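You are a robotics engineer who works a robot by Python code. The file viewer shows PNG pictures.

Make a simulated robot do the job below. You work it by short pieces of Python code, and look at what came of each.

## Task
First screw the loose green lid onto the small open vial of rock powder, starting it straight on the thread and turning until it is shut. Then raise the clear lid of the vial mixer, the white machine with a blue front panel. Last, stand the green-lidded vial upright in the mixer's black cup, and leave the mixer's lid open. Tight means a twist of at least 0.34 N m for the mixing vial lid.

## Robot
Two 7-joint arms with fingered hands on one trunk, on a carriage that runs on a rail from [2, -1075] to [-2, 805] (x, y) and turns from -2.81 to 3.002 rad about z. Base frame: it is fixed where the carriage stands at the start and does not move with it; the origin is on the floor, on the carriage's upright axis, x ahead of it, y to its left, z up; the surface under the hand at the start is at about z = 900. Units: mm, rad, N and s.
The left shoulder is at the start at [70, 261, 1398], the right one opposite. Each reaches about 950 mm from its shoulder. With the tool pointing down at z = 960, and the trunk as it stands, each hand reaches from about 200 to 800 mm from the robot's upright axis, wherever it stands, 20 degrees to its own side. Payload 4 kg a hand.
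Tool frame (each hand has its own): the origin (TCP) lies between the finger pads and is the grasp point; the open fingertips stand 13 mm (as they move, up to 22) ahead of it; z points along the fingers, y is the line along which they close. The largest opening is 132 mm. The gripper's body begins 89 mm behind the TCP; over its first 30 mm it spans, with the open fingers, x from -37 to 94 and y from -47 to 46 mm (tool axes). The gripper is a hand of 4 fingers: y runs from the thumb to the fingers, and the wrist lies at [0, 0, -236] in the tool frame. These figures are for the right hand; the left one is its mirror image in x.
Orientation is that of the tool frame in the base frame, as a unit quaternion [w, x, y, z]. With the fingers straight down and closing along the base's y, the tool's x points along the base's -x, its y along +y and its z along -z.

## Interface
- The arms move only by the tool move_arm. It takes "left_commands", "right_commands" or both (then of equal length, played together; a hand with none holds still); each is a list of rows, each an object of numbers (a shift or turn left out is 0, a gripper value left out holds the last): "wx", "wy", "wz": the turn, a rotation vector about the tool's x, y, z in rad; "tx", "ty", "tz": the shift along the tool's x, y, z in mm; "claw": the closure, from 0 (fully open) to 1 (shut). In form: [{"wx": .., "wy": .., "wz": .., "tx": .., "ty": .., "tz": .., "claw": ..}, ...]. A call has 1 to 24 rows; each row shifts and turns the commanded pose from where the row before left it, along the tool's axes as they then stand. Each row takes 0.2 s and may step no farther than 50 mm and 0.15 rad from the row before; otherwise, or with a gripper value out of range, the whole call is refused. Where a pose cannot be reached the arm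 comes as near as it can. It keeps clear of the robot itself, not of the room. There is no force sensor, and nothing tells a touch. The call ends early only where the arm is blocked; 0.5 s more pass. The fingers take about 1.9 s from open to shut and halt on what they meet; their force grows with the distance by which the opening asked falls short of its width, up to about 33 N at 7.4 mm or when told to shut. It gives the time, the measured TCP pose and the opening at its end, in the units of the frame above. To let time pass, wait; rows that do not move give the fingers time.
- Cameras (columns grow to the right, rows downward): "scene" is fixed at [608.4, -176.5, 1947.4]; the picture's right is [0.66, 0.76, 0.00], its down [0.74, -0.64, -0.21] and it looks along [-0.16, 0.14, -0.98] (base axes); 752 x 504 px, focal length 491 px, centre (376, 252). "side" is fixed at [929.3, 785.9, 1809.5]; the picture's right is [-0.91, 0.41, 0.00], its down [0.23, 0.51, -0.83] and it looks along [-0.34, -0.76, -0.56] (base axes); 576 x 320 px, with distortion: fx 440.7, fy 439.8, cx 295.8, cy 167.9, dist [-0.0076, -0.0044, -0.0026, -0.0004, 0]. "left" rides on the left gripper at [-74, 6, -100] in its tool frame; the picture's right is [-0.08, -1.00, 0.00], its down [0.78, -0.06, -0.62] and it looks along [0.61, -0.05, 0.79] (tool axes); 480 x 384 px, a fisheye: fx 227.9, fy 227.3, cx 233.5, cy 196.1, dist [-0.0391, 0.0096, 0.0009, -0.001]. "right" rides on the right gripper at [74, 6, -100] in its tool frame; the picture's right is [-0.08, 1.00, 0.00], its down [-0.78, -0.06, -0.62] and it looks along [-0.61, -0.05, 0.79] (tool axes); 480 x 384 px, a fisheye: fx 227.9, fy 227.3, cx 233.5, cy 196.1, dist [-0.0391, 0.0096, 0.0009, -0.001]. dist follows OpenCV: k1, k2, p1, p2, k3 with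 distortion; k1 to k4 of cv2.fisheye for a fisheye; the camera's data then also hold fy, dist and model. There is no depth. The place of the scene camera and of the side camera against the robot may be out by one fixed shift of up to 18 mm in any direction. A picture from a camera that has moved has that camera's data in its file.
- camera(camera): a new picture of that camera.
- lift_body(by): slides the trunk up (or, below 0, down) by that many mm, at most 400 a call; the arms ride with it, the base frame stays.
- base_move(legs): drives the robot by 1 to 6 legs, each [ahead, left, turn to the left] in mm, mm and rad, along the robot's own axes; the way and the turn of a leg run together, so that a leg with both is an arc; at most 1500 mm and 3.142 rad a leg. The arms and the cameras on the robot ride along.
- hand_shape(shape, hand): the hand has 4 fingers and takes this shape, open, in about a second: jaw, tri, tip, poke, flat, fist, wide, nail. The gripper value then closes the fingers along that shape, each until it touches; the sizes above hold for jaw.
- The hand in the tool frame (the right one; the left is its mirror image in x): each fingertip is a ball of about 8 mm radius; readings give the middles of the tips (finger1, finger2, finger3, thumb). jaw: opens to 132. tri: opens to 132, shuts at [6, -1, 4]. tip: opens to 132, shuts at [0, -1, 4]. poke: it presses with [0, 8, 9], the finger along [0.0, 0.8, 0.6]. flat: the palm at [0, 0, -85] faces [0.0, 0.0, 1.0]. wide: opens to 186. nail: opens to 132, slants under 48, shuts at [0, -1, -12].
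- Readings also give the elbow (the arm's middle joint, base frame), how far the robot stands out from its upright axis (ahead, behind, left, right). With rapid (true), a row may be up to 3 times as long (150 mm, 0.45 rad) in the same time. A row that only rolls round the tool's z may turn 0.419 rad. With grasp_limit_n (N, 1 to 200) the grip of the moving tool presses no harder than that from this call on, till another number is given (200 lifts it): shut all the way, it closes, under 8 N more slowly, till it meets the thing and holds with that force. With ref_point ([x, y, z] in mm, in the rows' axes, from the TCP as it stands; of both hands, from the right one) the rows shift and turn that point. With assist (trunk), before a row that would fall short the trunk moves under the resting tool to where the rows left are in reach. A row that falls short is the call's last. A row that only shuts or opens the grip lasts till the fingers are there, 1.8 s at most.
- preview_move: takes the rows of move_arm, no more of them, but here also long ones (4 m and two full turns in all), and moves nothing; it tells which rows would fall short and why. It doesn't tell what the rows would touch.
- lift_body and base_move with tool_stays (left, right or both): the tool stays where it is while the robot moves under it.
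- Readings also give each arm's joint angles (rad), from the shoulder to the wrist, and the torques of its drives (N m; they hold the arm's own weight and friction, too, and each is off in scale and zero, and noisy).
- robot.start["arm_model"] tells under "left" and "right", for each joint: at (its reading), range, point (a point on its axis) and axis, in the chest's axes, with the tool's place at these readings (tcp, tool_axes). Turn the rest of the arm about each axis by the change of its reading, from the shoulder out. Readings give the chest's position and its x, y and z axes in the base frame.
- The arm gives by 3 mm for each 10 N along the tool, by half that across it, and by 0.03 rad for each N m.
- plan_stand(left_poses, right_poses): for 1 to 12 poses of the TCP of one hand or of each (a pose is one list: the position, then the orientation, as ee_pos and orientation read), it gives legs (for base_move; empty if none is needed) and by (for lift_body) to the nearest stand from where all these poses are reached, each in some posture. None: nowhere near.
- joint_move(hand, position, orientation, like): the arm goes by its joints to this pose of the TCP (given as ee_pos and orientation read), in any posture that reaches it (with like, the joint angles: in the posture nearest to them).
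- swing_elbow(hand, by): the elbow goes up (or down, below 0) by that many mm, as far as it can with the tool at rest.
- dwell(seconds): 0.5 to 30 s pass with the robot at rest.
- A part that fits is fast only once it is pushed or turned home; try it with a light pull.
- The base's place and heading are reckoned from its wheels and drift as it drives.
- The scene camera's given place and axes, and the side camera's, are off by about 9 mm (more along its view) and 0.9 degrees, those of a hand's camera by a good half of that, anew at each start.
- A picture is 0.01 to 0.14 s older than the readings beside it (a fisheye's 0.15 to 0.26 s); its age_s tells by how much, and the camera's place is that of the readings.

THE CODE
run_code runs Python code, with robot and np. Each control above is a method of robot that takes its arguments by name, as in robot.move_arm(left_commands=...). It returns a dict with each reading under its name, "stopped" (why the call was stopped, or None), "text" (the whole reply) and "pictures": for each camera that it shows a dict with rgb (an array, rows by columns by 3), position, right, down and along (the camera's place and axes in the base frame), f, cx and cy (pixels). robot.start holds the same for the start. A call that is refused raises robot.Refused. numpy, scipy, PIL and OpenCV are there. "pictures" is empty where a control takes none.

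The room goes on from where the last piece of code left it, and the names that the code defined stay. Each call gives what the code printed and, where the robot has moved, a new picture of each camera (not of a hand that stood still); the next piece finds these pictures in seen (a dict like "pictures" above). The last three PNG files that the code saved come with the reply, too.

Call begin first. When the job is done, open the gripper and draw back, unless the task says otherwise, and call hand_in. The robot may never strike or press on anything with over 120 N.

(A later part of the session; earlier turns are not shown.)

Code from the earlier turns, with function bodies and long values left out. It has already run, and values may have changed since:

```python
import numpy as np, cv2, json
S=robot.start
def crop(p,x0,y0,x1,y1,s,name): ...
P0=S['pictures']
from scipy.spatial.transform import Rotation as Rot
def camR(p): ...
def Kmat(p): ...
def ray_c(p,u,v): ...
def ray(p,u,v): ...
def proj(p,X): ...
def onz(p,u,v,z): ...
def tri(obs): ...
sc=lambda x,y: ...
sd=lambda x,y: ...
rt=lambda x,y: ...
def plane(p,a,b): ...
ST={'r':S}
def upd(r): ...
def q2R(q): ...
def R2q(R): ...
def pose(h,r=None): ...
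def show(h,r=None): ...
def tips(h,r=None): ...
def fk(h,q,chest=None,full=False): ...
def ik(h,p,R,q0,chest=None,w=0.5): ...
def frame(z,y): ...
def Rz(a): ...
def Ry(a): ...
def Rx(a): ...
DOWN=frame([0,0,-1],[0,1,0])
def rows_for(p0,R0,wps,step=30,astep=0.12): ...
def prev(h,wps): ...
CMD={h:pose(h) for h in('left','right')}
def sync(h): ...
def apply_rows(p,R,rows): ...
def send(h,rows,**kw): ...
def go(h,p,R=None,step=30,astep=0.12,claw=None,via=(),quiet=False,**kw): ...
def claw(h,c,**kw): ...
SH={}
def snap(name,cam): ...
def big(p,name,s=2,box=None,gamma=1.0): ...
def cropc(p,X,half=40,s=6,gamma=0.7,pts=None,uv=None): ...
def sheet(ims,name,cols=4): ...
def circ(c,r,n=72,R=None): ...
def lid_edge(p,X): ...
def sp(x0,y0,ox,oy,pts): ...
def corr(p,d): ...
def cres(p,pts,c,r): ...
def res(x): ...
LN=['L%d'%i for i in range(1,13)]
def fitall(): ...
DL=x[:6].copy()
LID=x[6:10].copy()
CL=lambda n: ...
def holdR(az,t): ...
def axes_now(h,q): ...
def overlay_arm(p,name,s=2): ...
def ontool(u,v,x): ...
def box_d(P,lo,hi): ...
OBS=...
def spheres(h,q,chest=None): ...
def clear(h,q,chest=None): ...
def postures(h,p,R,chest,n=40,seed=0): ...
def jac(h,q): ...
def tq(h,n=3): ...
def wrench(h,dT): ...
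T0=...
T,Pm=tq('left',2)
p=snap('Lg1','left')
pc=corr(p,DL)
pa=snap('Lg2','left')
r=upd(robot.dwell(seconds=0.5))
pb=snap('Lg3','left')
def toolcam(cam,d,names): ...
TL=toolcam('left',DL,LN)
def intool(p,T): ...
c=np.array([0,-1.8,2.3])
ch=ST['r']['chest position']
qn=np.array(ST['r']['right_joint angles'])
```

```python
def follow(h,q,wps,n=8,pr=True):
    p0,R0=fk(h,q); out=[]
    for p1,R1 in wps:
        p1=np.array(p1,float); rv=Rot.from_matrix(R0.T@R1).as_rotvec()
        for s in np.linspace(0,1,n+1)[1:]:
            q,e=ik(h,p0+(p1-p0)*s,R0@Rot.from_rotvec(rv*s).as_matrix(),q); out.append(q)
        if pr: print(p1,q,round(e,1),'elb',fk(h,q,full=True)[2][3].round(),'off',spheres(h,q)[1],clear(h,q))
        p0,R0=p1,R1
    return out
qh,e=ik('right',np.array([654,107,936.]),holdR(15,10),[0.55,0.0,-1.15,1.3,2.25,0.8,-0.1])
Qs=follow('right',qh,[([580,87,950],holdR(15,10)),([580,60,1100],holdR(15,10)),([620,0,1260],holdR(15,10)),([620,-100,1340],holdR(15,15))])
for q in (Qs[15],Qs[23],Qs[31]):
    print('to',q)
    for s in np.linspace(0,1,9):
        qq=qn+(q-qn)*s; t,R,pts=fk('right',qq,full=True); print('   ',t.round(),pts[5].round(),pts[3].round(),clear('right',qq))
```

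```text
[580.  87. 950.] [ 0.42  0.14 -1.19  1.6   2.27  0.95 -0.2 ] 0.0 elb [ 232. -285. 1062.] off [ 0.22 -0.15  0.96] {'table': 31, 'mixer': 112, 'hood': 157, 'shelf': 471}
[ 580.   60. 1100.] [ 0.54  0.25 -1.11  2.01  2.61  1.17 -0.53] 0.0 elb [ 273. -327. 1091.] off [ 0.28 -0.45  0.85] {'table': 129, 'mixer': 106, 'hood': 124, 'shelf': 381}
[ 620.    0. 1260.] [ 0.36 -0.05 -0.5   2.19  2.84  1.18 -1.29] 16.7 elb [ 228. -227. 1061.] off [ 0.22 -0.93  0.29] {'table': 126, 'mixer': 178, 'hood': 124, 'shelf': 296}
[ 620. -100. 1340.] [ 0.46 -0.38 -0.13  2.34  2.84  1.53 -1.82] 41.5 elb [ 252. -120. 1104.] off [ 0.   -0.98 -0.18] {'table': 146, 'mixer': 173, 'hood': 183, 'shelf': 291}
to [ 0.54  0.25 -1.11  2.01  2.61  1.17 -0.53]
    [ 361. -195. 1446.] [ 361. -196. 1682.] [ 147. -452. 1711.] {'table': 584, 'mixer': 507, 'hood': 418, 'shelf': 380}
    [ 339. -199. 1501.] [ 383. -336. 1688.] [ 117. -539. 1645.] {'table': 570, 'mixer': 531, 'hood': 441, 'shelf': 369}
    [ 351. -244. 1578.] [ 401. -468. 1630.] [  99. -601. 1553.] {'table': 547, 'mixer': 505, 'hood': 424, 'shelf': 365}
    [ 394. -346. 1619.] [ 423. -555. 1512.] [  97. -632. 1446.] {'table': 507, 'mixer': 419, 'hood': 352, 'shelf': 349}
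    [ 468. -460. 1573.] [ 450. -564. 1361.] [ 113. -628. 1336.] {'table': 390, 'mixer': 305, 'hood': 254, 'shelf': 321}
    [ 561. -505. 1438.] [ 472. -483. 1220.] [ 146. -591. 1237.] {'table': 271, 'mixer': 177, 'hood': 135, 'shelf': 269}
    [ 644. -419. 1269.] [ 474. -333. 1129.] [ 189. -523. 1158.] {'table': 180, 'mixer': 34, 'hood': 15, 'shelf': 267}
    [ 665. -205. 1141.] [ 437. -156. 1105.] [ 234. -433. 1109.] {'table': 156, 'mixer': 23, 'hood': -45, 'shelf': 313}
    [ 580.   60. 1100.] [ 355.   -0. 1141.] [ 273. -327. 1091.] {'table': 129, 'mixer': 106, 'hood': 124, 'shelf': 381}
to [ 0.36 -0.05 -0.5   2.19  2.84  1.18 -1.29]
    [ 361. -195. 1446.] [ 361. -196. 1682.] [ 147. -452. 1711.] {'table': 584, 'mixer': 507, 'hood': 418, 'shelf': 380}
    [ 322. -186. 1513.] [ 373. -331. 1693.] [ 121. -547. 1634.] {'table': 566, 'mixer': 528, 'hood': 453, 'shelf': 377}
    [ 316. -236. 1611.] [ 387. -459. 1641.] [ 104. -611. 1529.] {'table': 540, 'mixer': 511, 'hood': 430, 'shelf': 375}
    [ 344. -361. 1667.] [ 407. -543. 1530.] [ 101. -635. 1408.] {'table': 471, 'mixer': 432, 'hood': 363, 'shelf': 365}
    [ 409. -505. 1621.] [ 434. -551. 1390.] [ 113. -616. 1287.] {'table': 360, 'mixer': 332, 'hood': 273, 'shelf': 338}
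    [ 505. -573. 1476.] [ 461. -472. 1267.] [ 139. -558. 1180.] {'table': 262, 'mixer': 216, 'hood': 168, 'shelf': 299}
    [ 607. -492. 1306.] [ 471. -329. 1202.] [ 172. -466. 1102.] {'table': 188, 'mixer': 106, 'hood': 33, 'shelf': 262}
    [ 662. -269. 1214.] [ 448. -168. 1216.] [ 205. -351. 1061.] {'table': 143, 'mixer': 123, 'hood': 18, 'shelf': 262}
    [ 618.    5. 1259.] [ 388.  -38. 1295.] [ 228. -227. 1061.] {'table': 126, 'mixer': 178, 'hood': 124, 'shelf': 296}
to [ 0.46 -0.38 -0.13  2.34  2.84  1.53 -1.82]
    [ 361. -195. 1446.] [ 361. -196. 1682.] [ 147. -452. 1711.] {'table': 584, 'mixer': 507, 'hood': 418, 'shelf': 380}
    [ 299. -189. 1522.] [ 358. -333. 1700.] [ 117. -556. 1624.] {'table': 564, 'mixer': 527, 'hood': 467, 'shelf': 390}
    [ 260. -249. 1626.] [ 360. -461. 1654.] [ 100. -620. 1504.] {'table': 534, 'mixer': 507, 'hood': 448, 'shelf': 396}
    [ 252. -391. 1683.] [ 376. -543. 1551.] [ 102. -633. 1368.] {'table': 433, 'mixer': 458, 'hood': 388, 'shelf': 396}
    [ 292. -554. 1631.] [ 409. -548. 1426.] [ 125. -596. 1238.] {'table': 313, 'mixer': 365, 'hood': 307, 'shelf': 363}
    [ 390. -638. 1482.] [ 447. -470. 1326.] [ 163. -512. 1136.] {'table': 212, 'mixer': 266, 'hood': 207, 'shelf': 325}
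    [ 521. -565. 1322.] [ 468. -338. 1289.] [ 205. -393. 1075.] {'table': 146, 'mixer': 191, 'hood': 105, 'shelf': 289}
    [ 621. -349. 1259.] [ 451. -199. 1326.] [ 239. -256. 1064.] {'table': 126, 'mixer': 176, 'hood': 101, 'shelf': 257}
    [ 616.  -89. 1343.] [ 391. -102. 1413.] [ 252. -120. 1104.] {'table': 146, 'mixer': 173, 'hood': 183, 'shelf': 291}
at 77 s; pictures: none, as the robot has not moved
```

```python
def hand_pts(h,q):
    t,R=fk(h,q); sx=1 if h=='right' else -1
    P=np.array([[x,y,z] for x in(-35,35) for y,z in((-85,5),(100,5),(-46,-90),(46,-90))]+[[sx*94,6,-100]])
    return t+P@R.T
def clear2(h,q):
    c=clear(h,q); P=hand_pts(h,q)
    return {k:min(c[k],round(float(box_d(P,*OBS[k]).min()))) for k in c}
def selfd(qr,ql):
    A=np.r_[spheres('right',qr)[0],np.c_[hand_pts('right',qr),np.full(9,15)]];B=np.r_[spheres('left',ql)[0],np.c_[hand_pts('left',ql),np.full(9,15)]]
    return round(float((np.linalg.norm(A[:,None,:3]-B[None,:,:3],axis=2)-A[:,None,3]-B[None,:,3]).min()))
ql=np.array(ST['r']['left_joint angles'])
q3,e=ik('right',np.array([600,40,1200.]),holdR(20,20),[0.8,0.3,-1.3,2.0,2.5,1.0,-0.3]); print(q3,e)
Wp=[qn,np.array([0.5,1.7,-0.4,2.1,0.6,1.2,1.3]),np.array([1.1,0.8,-1.3,2.1,1.8,0.8,0.4]),q3]
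for a,b in zip(Wp[:-1],Wp[1:]):
    print('to',b)
    for s in np.linspace(0,1,6):
        qq=a+(b-a)*s; t,R,pts=fk('right',qq,full=True); print('   ',t.round(),pts[5].round(),pts[3].round(),clear2('right',qq),selfd(qq,ql))
```

```text
[ 0.14 -0.38 -0.36  2.13  2.84  1.16 -1.71] 20.582950019476428
to [ 0.5  1.7 -0.4  2.1  0.6  1.2  1.3]
    [ 361. -195. 1446.] [ 361. -196. 1682.] [ 147. -452. 1711.] {'table': 540, 'mixer': 403, 'hood': 316, 'shelf': 380} 365
    [ 343. -206. 1476.] [ 362. -290. 1696.] [ 107. -508. 1677.] {'table': 537, 'mixer': 406, 'hood': 322, 'shelf': 388} 399
    [ 335. -217. 1516.] [ 360. -381. 1685.] [  77. -556. 1629.] {'table': 550, 'mixer': 420, 'hood': 337, 'shelf': 395} 455
    [ 338. -240. 1561.] [ 362. -459. 1648.] [  61. -594. 1571.] {'table': 557, 'mixer': 446, 'hood': 360, 'shelf': 400} 534
    [ 352. -278. 1597.] [ 374. -513. 1589.] [  62. -620. 1507.] {'table': 540, 'mixer': 477, 'hood': 386, 'shelf': 398} 541
    [ 380. -321. 1615.] [ 397. -535. 1517.] [  79. -633. 1443.] {'table': 511, 'mixer': 420, 'hood': 354, 'shelf': 375} 556
to [ 1.1  0.8 -1.3  2.1  1.8  0.8  0.4]
    [ 380. -321. 1615.] [ 397. -535. 1517.] [  79. -633. 1443.] {'table': 511, 'mixer': 420, 'hood': 354, 'shelf': 375} 556
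    [ 439. -360. 1610.] [ 433. -528. 1444.] [ 113. -633. 1384.] {'table': 445, 'mixer': 353, 'hood': 288, 'shelf': 339} 569
    [ 510. -366. 1579.] [ 472. -485. 1378.] [ 159. -620. 1335.] {'table': 382, 'mixer': 287, 'hood': 216, 'shelf': 274} 555
    [ 580. -325. 1532.] [ 503. -411. 1326.] [ 213. -593. 1300.] {'table': 330, 'mixer': 234, 'hood': 150, 'shelf': 196} 501
    [ 631. -234. 1479.] [ 519. -319. 1289.] [ 270. -556. 1281.] {'table': 297, 'mixer': 191, 'hood': 88, 'shelf': 133} 407
    [ 646. -107. 1426.] [ 513. -221. 1266.] [ 325. -508. 1278.] {'table': 286, 'mixer': 168, 'hood': 64, 'shelf': 106} 280
to [ 0.14 -0.38 -0.36  2.13  2.84  1.16 -1.71]
    [ 646. -107. 1426.] [ 513. -221. 1266.] [ 325. -508. 1278.] {'table': 286, 'mixer': 168, 'hood': 64, 'shelf': 106} 280
    [ 645.  -54. 1403.] [ 483. -128. 1248.] [ 339. -437. 1206.] {'table': 216, 'mixer': 150, 'hood': 56, 'shelf': 120} 224
    [ 645.  -18. 1367.] [ 444.  -58. 1249.] [ 321. -358. 1138.] {'table': 155, 'mixer': 130, 'hood': 94, 'shelf': 138} 186
    [ 640.    7. 1319.] [ 411.  -14. 1263.] [ 277. -275. 1087.] {'table': 126, 'mixer': 142, 'hood': 132, 'shelf': 164} 159
    [ 625.   27. 1261.] [ 391.    1. 1280.] [ 215. -192. 1060.] {'table': 131, 'mixer': 181, 'hood': 90, 'shelf': 178} 119
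    [ 598.   46. 1201.] [ 383.   -8. 1284.] [ 147. -113. 1064.] {'table': 176, 'mixer': 127, 'hood': 68, 'shelf': 204} 69
at 77 s; pictures: none, as the robot has not moved
```

```python
q3,e=ik('right',np.array([590,70,1080.]),holdR(18,10),[0.55,0.2,-1.15,1.9,2.5,1.1,-0.45]); print(q3,e)
Wp=[qn,np.array([0.5,1.7,-0.4,2.1,0.6,1.2,1.3]),np.array([1.1,0.9,-1.3,2.25,1.5,0.7,0.5]),np.array([0.9,0.4,-1.3,2.2,2.3,0.9,-0.1]),q3]
qlp,e=ik('left',np.array([500,420,1200.]),DOWN,ql)
for a,b in zip(Wp[1:-1],Wp[2:]):
    print('to',b)
    for s in np.linspace(0,1,6):
        qq=a+(b-a)*s; t,R,pts=fk('right',qq,full=True); print('   ',t.round(),pts[5].round(),pts[3].round(),clear2('right',qq),selfd(qq,ql),selfd(qq,qlp))
```

```text
[ 0.57  0.26 -1.14  1.93  2.63  1.08 -0.48] 0.0003730866391283286
to [ 1.1   0.9  -1.3   2.25  1.5   0.7   0.5 ]
    [ 380. -321. 1615.] [ 397. -535. 1517.] [  79. -633. 1443.] {'table': 511, 'mixer': 420, 'hood': 354, 'shelf': 375} 556 620
    [ 427. -340. 1605.] [ 425. -520. 1452.] [ 108. -634. 1390.] {'table': 452, 'mixer': 356, 'hood': 291, 'shelf': 347} 551 620
    [ 480. -329. 1579.] [ 454. -475. 1395.] [ 149. -624. 1346.] {'table': 396, 'mixer': 296, 'hood': 226, 'shelf': 304} 523 617
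    [ 529. -283. 1544.] [ 478. -408. 1351.] [ 198. -603. 1313.] {'table': 348, 'mixer': 250, 'hood': 170, 'shelf': 245} 463 569
    [ 560. -199. 1505.] [ 488. -327. 1320.] [ 250. -573. 1294.] {'table': 315, 'mixer': 222, 'hood': 124, 'shelf': 201} 371 485
    [ 558.  -91. 1464.] [ 481. -242. 1299.] [ 302. -535. 1290.] {'table': 300, 'mixer': 201, 'hood': 104, 'shelf': 188} 259 380
to [ 0.9  0.4 -1.3  2.2  2.3  0.9 -0.1]
    [ 558.  -91. 1464.] [ 481. -242. 1299.] [ 302. -535. 1290.] {'table': 300, 'mixer': 201, 'hood': 104, 'shelf': 188} 259 380
    [ 569.  -62. 1440.] [ 473. -200. 1273.] [ 320. -508. 1268.] {'table': 277, 'mixer': 177, 'hood': 84, 'shelf': 174} 225 344
    [ 576.  -29. 1411.] [ 458. -158. 1252.] [ 334. -479. 1246.] {'table': 255, 'mixer': 157, 'hood': 72, 'shelf': 166} 189 304
    [ 576.    7. 1380.] [ 438. -117. 1234.] [ 345. -447. 1224.] {'table': 233, 'mixer': 145, 'hood': 74, 'shelf': 166} 152 258
    [ 568.   48. 1348.] [ 412.  -77. 1222.] [ 351. -414. 1203.] {'table': 213, 'mixer': 144, 'hood': 94, 'shelf': 174} 115 208
    [ 551.   91. 1317.] [ 382.  -39. 1216.] [ 354. -379. 1184.] {'table': 195, 'mixer': 129, 'hood': 123, 'shelf': 197} 77 159
to [ 0.57  0.26 -1.14  1.93  2.63  1.08 -0.48]
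    [ 551.   91. 1317.] [ 382.  -39. 1216.] [ 354. -379. 1184.] {'table': 195, 'mixer': 129, 'hood': 123, 'shelf': 197} 77 159
    [ 570.   88. 1275.] [ 382.  -31. 1197.] [ 342. -370. 1165.] {'table': 177, 'mixer': 128, 'hood': 124, 'shelf': 202} 65 143
    [ 585.   84. 1230.] [ 381.  -23. 1178.] [ 329. -360. 1146.] {'table': 161, 'mixer': 126, 'hood': 120, 'shelf': 202} 61 141
    [ 593.   80. 1182.] [ 378.  -16. 1159.] [ 314. -350. 1128.] {'table': 147, 'mixer': 125, 'hood': 113, 'shelf': 217} 30 151
    [ 595.   75. 1132.] [ 374.   -9. 1140.] [ 298. -340. 1112.] {'table': 137, 'mixer': 90, 'hood': 103, 'shelf': 247} 35 154
    [ 590.   70. 1080.] [ 369.   -2. 1121.] [ 280. -330. 1096.] {'table': 131, 'mixer': 70, 'hood': 95, 'shelf': 287} 32 172
at 77 s; pictures: none, as the robot has not moved
```

```python
go('left',[500,420,1200],DOWN)
def jm(h,q=None,p=None,R=None):
    if p is None: p,R=fk(h,q)
    r=upd(robot.joint_move(hand=h,position=[float(v) for v in p],orientation=R2q(R),like=[float(v) for v in q]))
    CMD[h]=(np.array(p,float),R) if not r['stopped'] else pose(h)
    print(h,'jm ->',r[h+'_ee_pos'],'want',np.round(p,1),'q',r[h+'_joint angles'],clear2(h,r[h+'_joint angles']))
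    return r
for w in Wp[1:3]:
    r=jm('right',w)
    if r['stopped'] or np.abs(np.array(r['right_joint angles'])-w).max()>0.5: break
```

```text
left at [ 498.1  419.3 1199.3] err [-1.9 -0.7 -0.7] rot err deg [-0.23  0.11  0.11] open 25.7 q [2.115, 1.19, -2.168, 1.723, -1.389, 1.457, -1.107] chest z 1397.1
Traceback (most recent call last):
  File "code22", line 10, in <module>
    r=jm('right',w)
  File "code22", line 5, in jm
    r=upd(robot.joint_move(hand=h,position=[float(v) for v in p],orientation=R2q(R),like=[float(v) for v in q]))
          ~~~~~~~~~~~~~~~~^^^^^^^^^^^^^^^^^^^^^^^^^^^^^^^^^^^^^^^^^^^^^^^^^^^^^^^^^^^^^^^^^^^^^^^^^^^^^^^^^^^^^
Refused: it found no way there; nothing moved
at 79 s; pictures: scene, left, side
```

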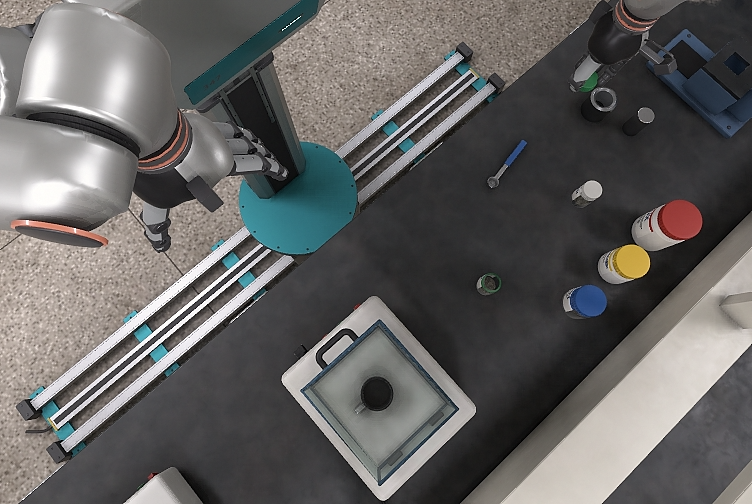

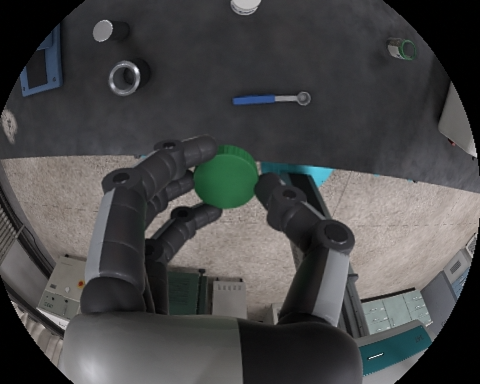

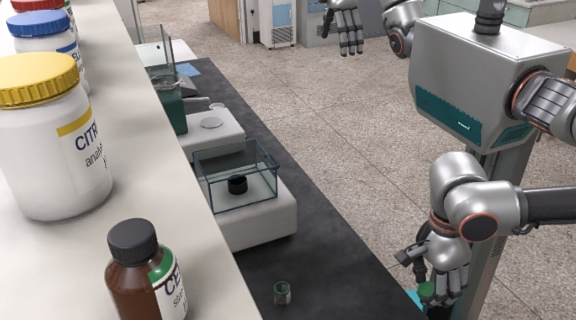

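```python
for s in (0.5,0.25):
    w=Wp[0]+(Wp[1]-Wp[0])*s
    try:
        r=jm('right',w); break
    except robot.Refused as e: print(s,e)
```

```text
right jm -> [335.6, -225.2, 1537.7] want [ 335.5 -226.3 1537.6] q [0.169, 2.136, 0.096, 2.04, 0.021, 1.302, 1.785] {'table': 561, 'mixer': 430, 'hood': 345, 'shelf': 397}
at 80 s; pictures: scene, right, side
```

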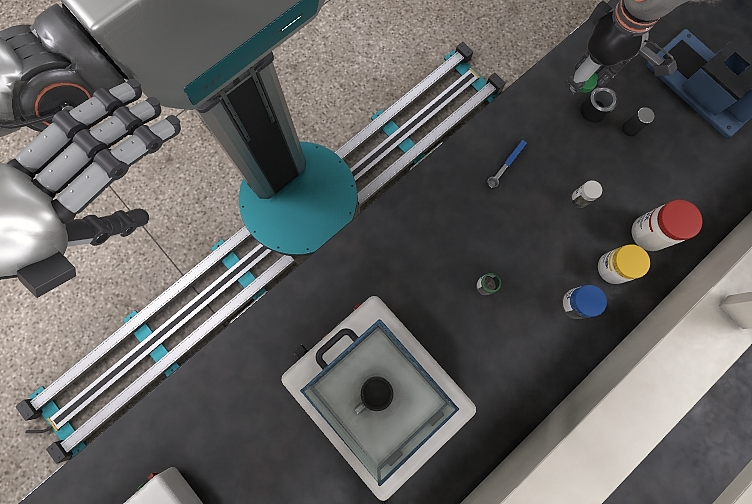

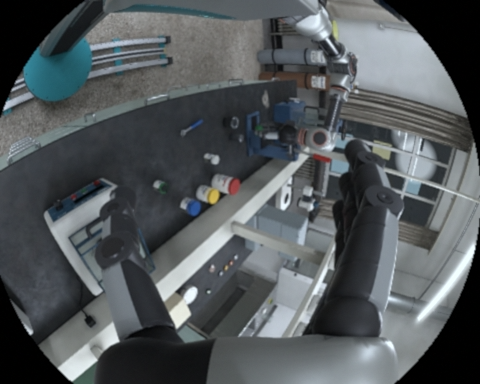

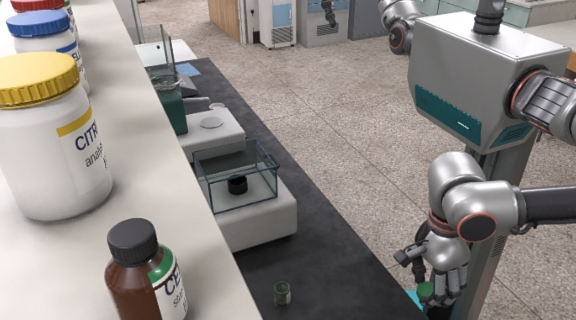

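```python
def jpath(h,ws):
    for w in ws:
        try: r=jm(h,w)
        except robot.Refused as e: print('refused',w,e); continue
        if r['stopped'] or np.abs(np.array(r[h+'_joint angles'])-w).max()>0.4: print('off plan'); return False
    return True
mid=lambda a,b,s:a+(b-a)*s
jpath('right',[Wp[1],mid(Wp[1],Wp[2],.33),mid(Wp[1],Wp[2],.66),Wp[2]])
```

```text
refused [ 0.5  1.7 -0.4  2.1  0.6  1.2  1.3] it found no way there; nothing moved
refused [ 0.7   1.44 -0.7   2.15  0.9   1.03  1.04] it found no way there; nothing moved
refused [ 0.9   1.17 -0.99  2.2   1.19  0.87  0.77] it found no way there; nothing moved
refused [ 1.1   0.9  -1.3   2.25  1.5   0.7   0.5 ] it found no way there; nothing moved
at 80 s; pictures: scene, side
```

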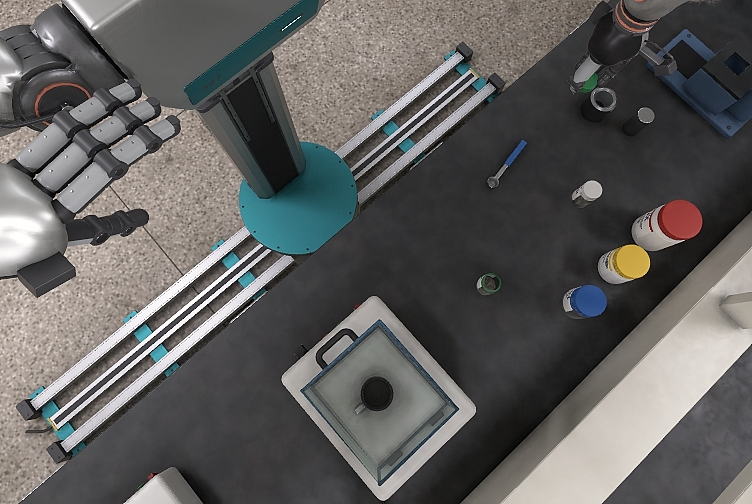

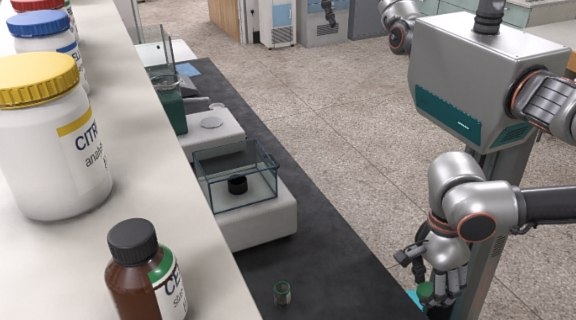

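```python
qc=np.array(ST['r']['right_joint angles'])
wps=[fk('right',w) for w in [mid(qc,Wp[1],.5),Wp[1],mid(Wp[1],Wp[2],.33),mid(Wp[1],Wp[2],.66),Wp[2]]]
for p_,R_ in wps: print(p_,R_[:,2],R_[:,0])
r=prev('right',wps)
print([k for k in r.keys()])
r=prev('right',[([480,-250,1350],holdR(40,50))])
```

```text
[ 348.64 -266.03 1588.33] [-0.1   0.99 -0.06] [-0.99 -0.1  -0.06]
[ 380.7 -319.2 1614.4] [-0.07  0.91  0.42] [-0.99 -0.03 -0.12]
[ 462.27 -334.8  1588.35] [0.07 0.66 0.74] [-1.    0.07  0.04]
[ 541.4  -258.95 1531.67] [0.25 0.52 0.82] [-0.96 -0.    0.29]
[ 558.48  -89.11 1463.02] [0.32 0.64 0.7 ] [-0.85 -0.14  0.52]
every row is in reach
right fingertips at the last pose, as now bent (base frame): [[572.0, -147.0, 1514.0], [592.0, -144.0, 1502.0], [611.0, -141.0, 1490.0], [528.0, -32.0, 1428.0]]
['stopped', 'text', 'every row is in reach', 'right fingertips at the last pose, as now bent (base frame)', 'pictures']
right hand would fall short: row 6 (row 6: joint 2, 4, 7 at its end (1 is at the shoulder); short by 19.0 mm and 0.192 rad; another posture of the arm reaches the last pose; with assist the robot looks for a place from which the rows are in reach)
right fingertips at the last pose, as now bent (base frame): [[543.0, -295.0, 1360.0], [529.0, -306.0, 1345.0], [515.0, -318.0, 1331.0], [433.0, -192.0, 1346.0]]
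at 80 s; pictures: scene, side
```

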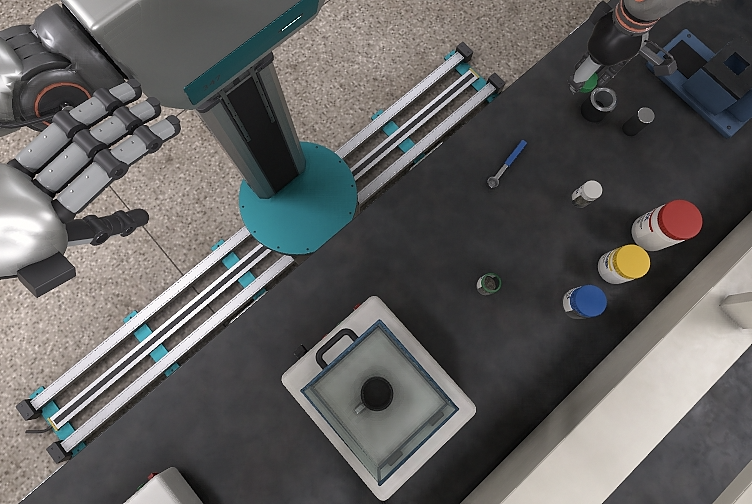

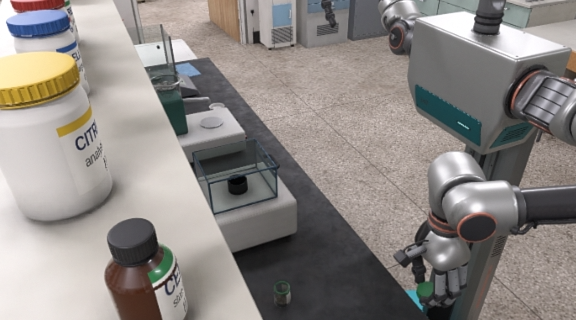

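```python
for p_,R_ in wps[:4]:
    r=go('right',p_,R_,astep=0.1); print(clear2('right',r['right_joint angles']),r['right_elbow'])
    if r['stopped']: break
```

```text
right at [ 349.4 -266.8 1588.4] err [ 0.76 -0.77  0.07] rot err deg [-0.15  0.13 -0.16] open 131.9 q [0.258, 1.768, 0.026, 2.042, 0.171, 1.208, 1.71] chest z 1397.2
{'table': 528, 'mixer': 467, 'hood': 377, 'shelf': 389} [81.1, -628.7, 1477.8]
right at [ 381.  -319.7 1614.7] err [ 0.3 -0.5  0.3] rot err deg [-0.13  0.18  0.35] open 131.9 q [0.286, 1.44, -0.01, 2.049, 0.347, 1.075, 1.573] chest z 1397.2
{'table': 420, 'mixer': 414, 'hood': 346, 'shelf': 367} [114.6, -632.4, 1356.3]
right at [ 461.8 -334.5 1588. ] err [-0.47  0.3  -0.35] rot err deg [0.08 0.01 0.09] open 131.9 q [0.382, 1.11, -0.192, 2.094, 0.518, 0.812, 1.361] chest z 1397.2
{'table': 304, 'mixer': 303, 'hood': 232, 'shelf': 320} [162.8, -590.8, 1251.4]
right at [ 540.5 -259.2 1531.6] err [-0.9  -0.25 -0.07] rot err deg [ 0.08 -0.25  0.15] open 131.9 q [0.468, 0.778, -0.384, 2.126, 0.586, 0.52, 1.234] chest z 1398.0
{'table': 210, 'mixer': 209, 'hood': 135, 'shelf': 230} [217.2, -512.9, 1168.4]
at 86 s; pictures: scene, right, side
```

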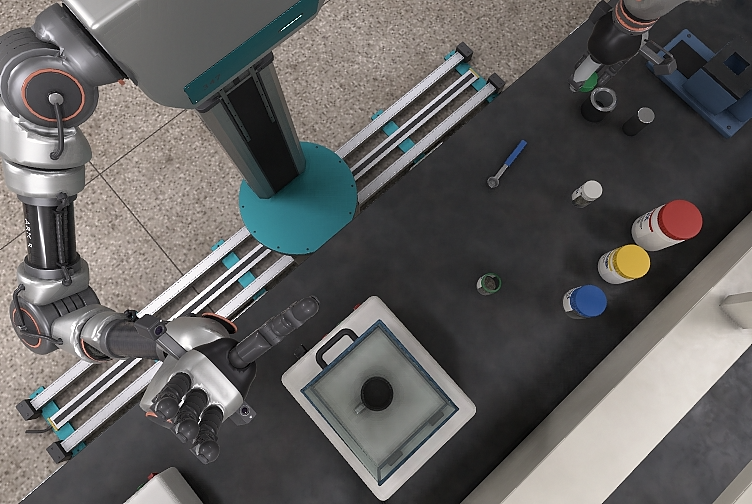

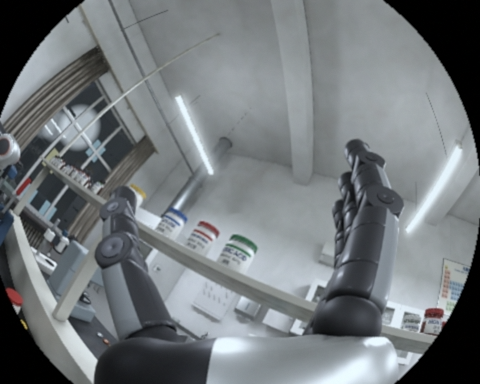

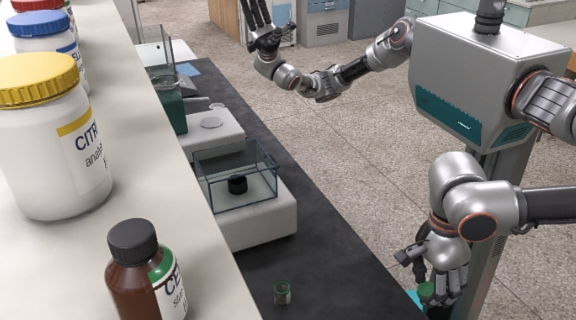

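```python
qc=np.array(ST['r']['right_joint angles']); ql=np.array(ST['r']['left_joint angles'])
W2=[qc,np.array([0.6,0.45,-0.8,2.2,1.4,0.65,0.5]),np.array([0.65,0.3,-1.1,2.1,2.2,0.9,-0.15]),q3]
for a,b in zip(W2[:-1],W2[1:]):
    print('to',b)
    for s in np.linspace(0,1,5)[1:]:
        qq=a+(b-a)*s; t,R,pts=fk('right',qq,full=True); print('   ',t.round(),pts[5].round(),pts[3].round(),clear2('right',qq),selfd(qq,ql))
w=W2[1]
for s in (0.5,1):
    r=go('right',*fk('right',mid(qc,w,s)),astep=0.1); print(clear2('right',r['right_joint angles']),r['right_elbow'])
```

```text
to [ 0.6   0.45 -0.8   2.2   1.4   0.65  0.5 ]
    [ 550. -231. 1519.] [ 494. -332. 1313.] [ 236. -490. 1152.] {'table': 191, 'mixer': 188, 'hood': 118, 'shelf': 212} 511
    [ 560. -194. 1505.] [ 496. -274. 1292.] [ 252. -462. 1140.] {'table': 175, 'mixer': 174, 'hood': 93, 'shelf': 195} 469
    [ 567. -149. 1489.] [ 488. -213. 1275.] [ 268. -434. 1131.] {'table': 162, 'mixer': 167, 'hood': 79, 'shelf': 182} 421
    [ 567.  -94. 1472.] [ 470. -151. 1264.] [ 283. -404. 1125.] {'table': 152, 'mixer': 164, 'hood': 76, 'shelf': 177} 364
to [ 0.65  0.3  -1.1   2.1   2.2   0.9  -0.15]
    [ 586.  -61. 1432.] [ 459. -115. 1241.] [ 288. -389. 1122.] {'table': 148, 'mixer': 146, 'hood': 64, 'shelf': 160} 335
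    [ 599.  -23. 1386.] [ 441.  -81. 1220.] [ 293. -375. 1120.] {'table': 145, 'mixer': 130, 'hood': 68, 'shelf': 152} 292
    [ 602.   18. 1334.] [ 419.  -50. 1201.] [ 297. -360. 1118.] {'table': 142, 'mixer': 127, 'hood': 91, 'shelf': 159} 233
    [ 593.   62. 1279.] [ 393.  -22. 1185.] [ 301. -345. 1117.] {'table': 140, 'mixer': 131, 'hood': 114, 'shelf': 192} 169
to [ 0.57  0.26 -1.14  1.93  2.63  1.08 -0.48]
    [ 601.   65. 1230.] [ 388.  -17. 1168.] [ 296. -342. 1111.] {'table': 137, 'mixer': 129, 'hood': 107, 'shelf': 198} 158
    [ 603.   68. 1180.] [ 382.  -11. 1151.] [ 291. -338. 1106.] {'table': 135, 'mixer': 116, 'hood': 100, 'shelf': 219} 161
    [ 599.   69. 1130.] [ 375.   -6. 1136.] [ 285. -334. 1101.] {'table': 132, 'mixer': 83, 'hood': 95, 'shelf': 250} 160
    [ 589.   70. 1080.] [ 368.   -2. 1121.] [ 279. -330. 1096.] {'table': 131, 'mixer': 70, 'hood': 95, 'shelf': 288} 171
right at [ 557.7 -195.3 1506.3] err [-2.54 -0.8   1.59] rot err deg [-0.23  0.02 -0.21] open 131.9 q [0.447, 0.438, -0.449, 2.129, 0.649, 0.452, 1.134] chest z 1398.0
{'table': 147, 'mixer': 158, 'hood': 95, 'shelf': 197} [246.0, -407.8, 1099.1]
right at [ 567.9  -92.3 1471.7] err [ 0.69  1.38 -0.02] rot err deg [ 0.06 -0.1   0.09] open 131.9 q [0.361, 0.075, -0.522, 2.133, 0.693, 0.288, 1.005] chest z 1398.5
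{'table': 128, 'mixer': 157, 'hood': 76, 'shelf': 177} [225.7, -274.0, 1060.6]
at 89 s; pictures: scene, right, side
```

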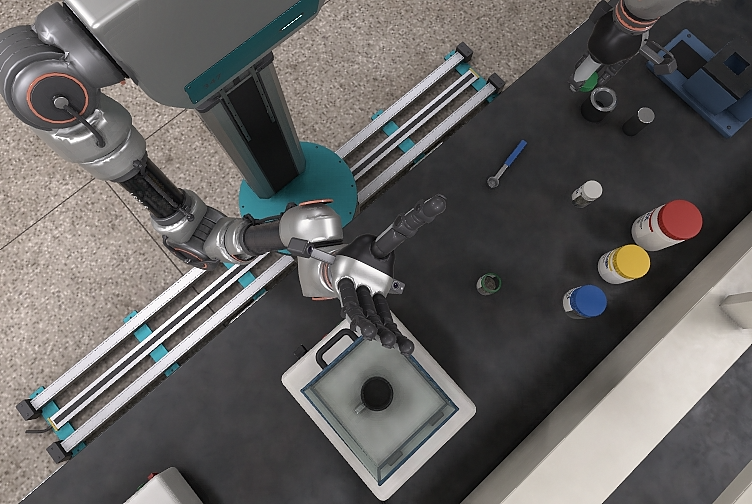

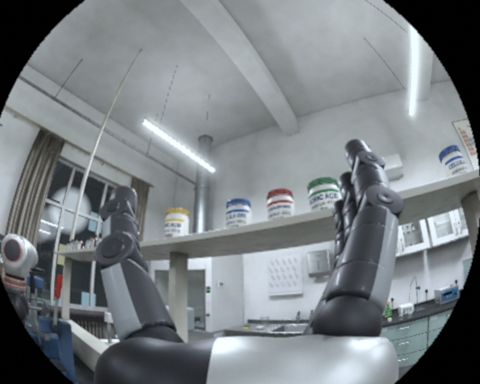

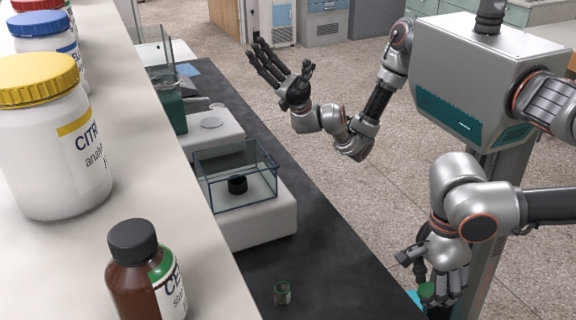

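```python
r=upd(robot.swing_elbow(hand='right',by=65)); show('right'); print(clear2('right',r['right_joint angles']))
ok=jpath('right',[mid(W2[1],W2[2],.5),W2[2]])
```

```text
right p [ 567.6  -94.  1472.7] z [0.409, 0.241, 0.88] y [0.463, -0.886, 0.027] open 131.9 q [0.578, 0.426, -0.77, 2.199, 1.379, 0.618, 0.51] elb [278.6, -397.4, 1118.3]
{'table': 148, 'mixer': 163, 'hood': 77, 'shelf': 177}
right jm -> [599.4, -25.8, 1386.4] want [ 599.   -23.7 1385.9] q [1.447, 0.468, -1.852, 2.14, 2.059, 1.581, 0.454] {'table': 269, 'mixer': 129, 'hood': 66, 'shelf': 152}
off plan
at 92 s; pictures: scene, right, side
```

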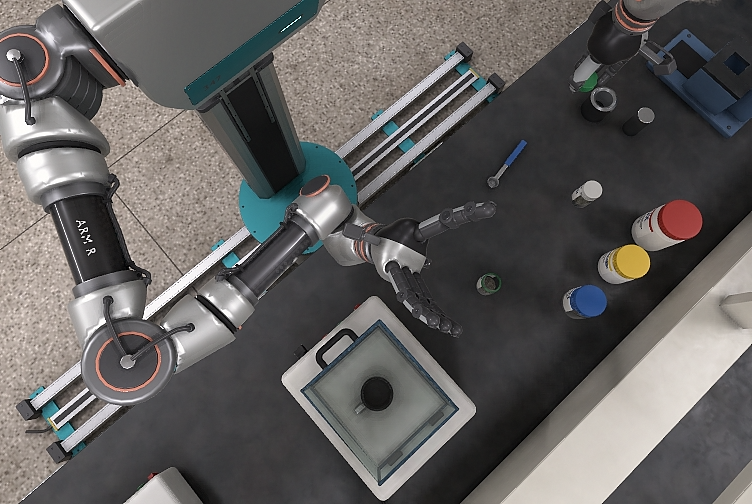

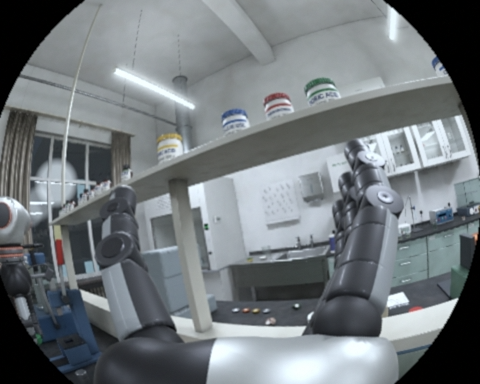

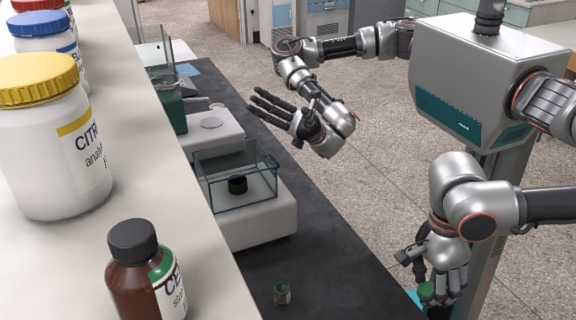

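```python
Qs=follow('right',np.array(ST['r']['right_joint angles']),[fk('right',W2[2]),([590,70,1080],holdR(18,10))])
r=go('right',*fk('right',W2[2]),astep=0.1); print(clear2('right',r['right_joint angles']),r['right_elbow'])
r=go('right',[590,70,1080],holdR(18,10),astep=0.1); print(clear2('right',r['right_joint angles']),r['right_elbow'],spheres('right',r['right_joint angles'])[1])
```

```text
[ 593.61   63.01 1274.43] [ 1.36  0.29 -1.84  2.08  2.38  1.53  0.33] 0.0 elb [ 426. -337. 1308.] off [-0.44  0.04  0.9 ] {'table': 232, 'mixer': 134, 'hood': 108, 'shelf': 317}
[ 590.   70. 1080.] [ 1.2   0.22 -1.81  1.9   2.84  1.43  0.15] 0.0 elb [ 412. -312. 1253.] off [0.12 0.19 0.97] {'table': 161, 'mixer': 97, 'hood': 81, 'shelf': 333}
right at [ 592.5   63.  1275.8] err [-1.11 -0.01  1.37] rot err deg [ 0.02 -0.25  0.13] open 131.9 q [1.342, 0.29, -1.838, 2.073, 2.36, 1.527, 0.333] chest z 1399.0
{'table': 232, 'mixer': 133, 'hood': 110, 'shelf': 194} [424.1, -338.2, 1307.9]
right at [ 591.4   69.3 1079.8] err [ 1.4 -0.7 -0.2] rot err deg [ 0.11 -0.13 -0.2 ] open 131.9 q [1.131, 0.241, -1.751, 1.901, 2.798, 1.401, 0.087] chest z 1398.9
{'table': 144, 'mixer': 68, 'hood': 86, 'shelf': 287} [401.5, -321.7, 1236.7] [0.14 0.14 0.98]
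at 96 s; pictures: scene, right, side
```

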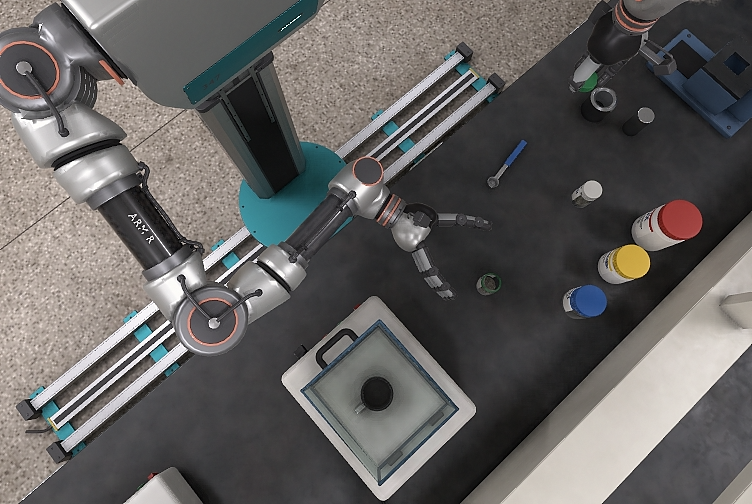

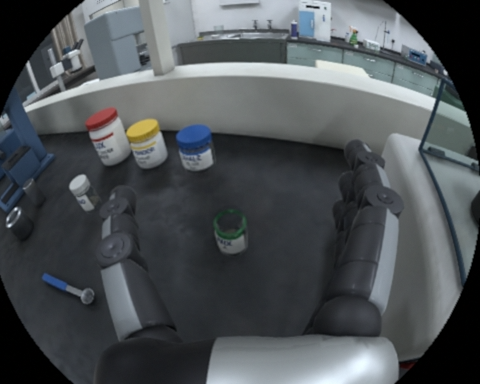

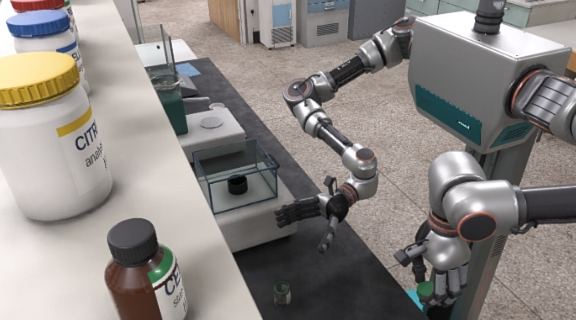

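```python
r=upd(robot.swing_elbow(hand='right',by=-80)); show('right'); print(clear2('right',r['right_joint angles']),spheres('right',r['right_joint angles'])[1])
r=upd(robot.hand_shape(shape='tip',hand='right')); print(r['right_fingertips'])
def toolray(u,v,tp,tR):
    o,d=ray(P0['scene'],u,v); return tR.T@(o-tp),tR.T@d
def tri2(rs):
    A=np.zeros((3,3));b=np.zeros(3)
    for o,d in rs: M=np.eye(3)-np.outer(d,d);A+=M;b+=M@o
    X=np.linalg.solve(A,b);return X,[np.linalg.norm(np.cross(X-o,d)) for o,d in rs]
t1=pose('right',S); t2=fk('right',[0.169,2.136,0.096,2.04,0.021,1.302,1.785],[0,0,1397.5])
print(tri2([toolray(206,196,*t1),toolray(47,276,*t2)]))
p=snap('R1','right'); big(p,'a.png',3,gamma=0.7)
big(robot.camera(camera='side')['pictures']['side'],'b.png',6,box=(250,120,420,320),gamma=0.8)
```

```text
right p [ 591.4   69.3 1079.8] z [0.937, 0.302, -0.174] y [0.307, -0.952, -0.0] open 131.9 q [0.85, 0.295, -1.442, 1.923, 2.69, 1.257, -0.197] elb [350.5, -339.0, 1162.5]
{'table': 143, 'mixer': 69, 'hood': 94, 'shelf': 287} [ 0.22 -0.13  0.97]
[[23.5, 100.8, -10.0], [-0.2, 74.4, 5.6], [-23.1, 100.8, -10.1], [0.6, -75.8, 4.4]]
(array([ -58.8 ,   -3.19, -116.81]), [np.float64(1.3791256068302868), np.float64(1.3791273738462455)])
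at 97 s; pictures: scene, side, a.png, b.png
```

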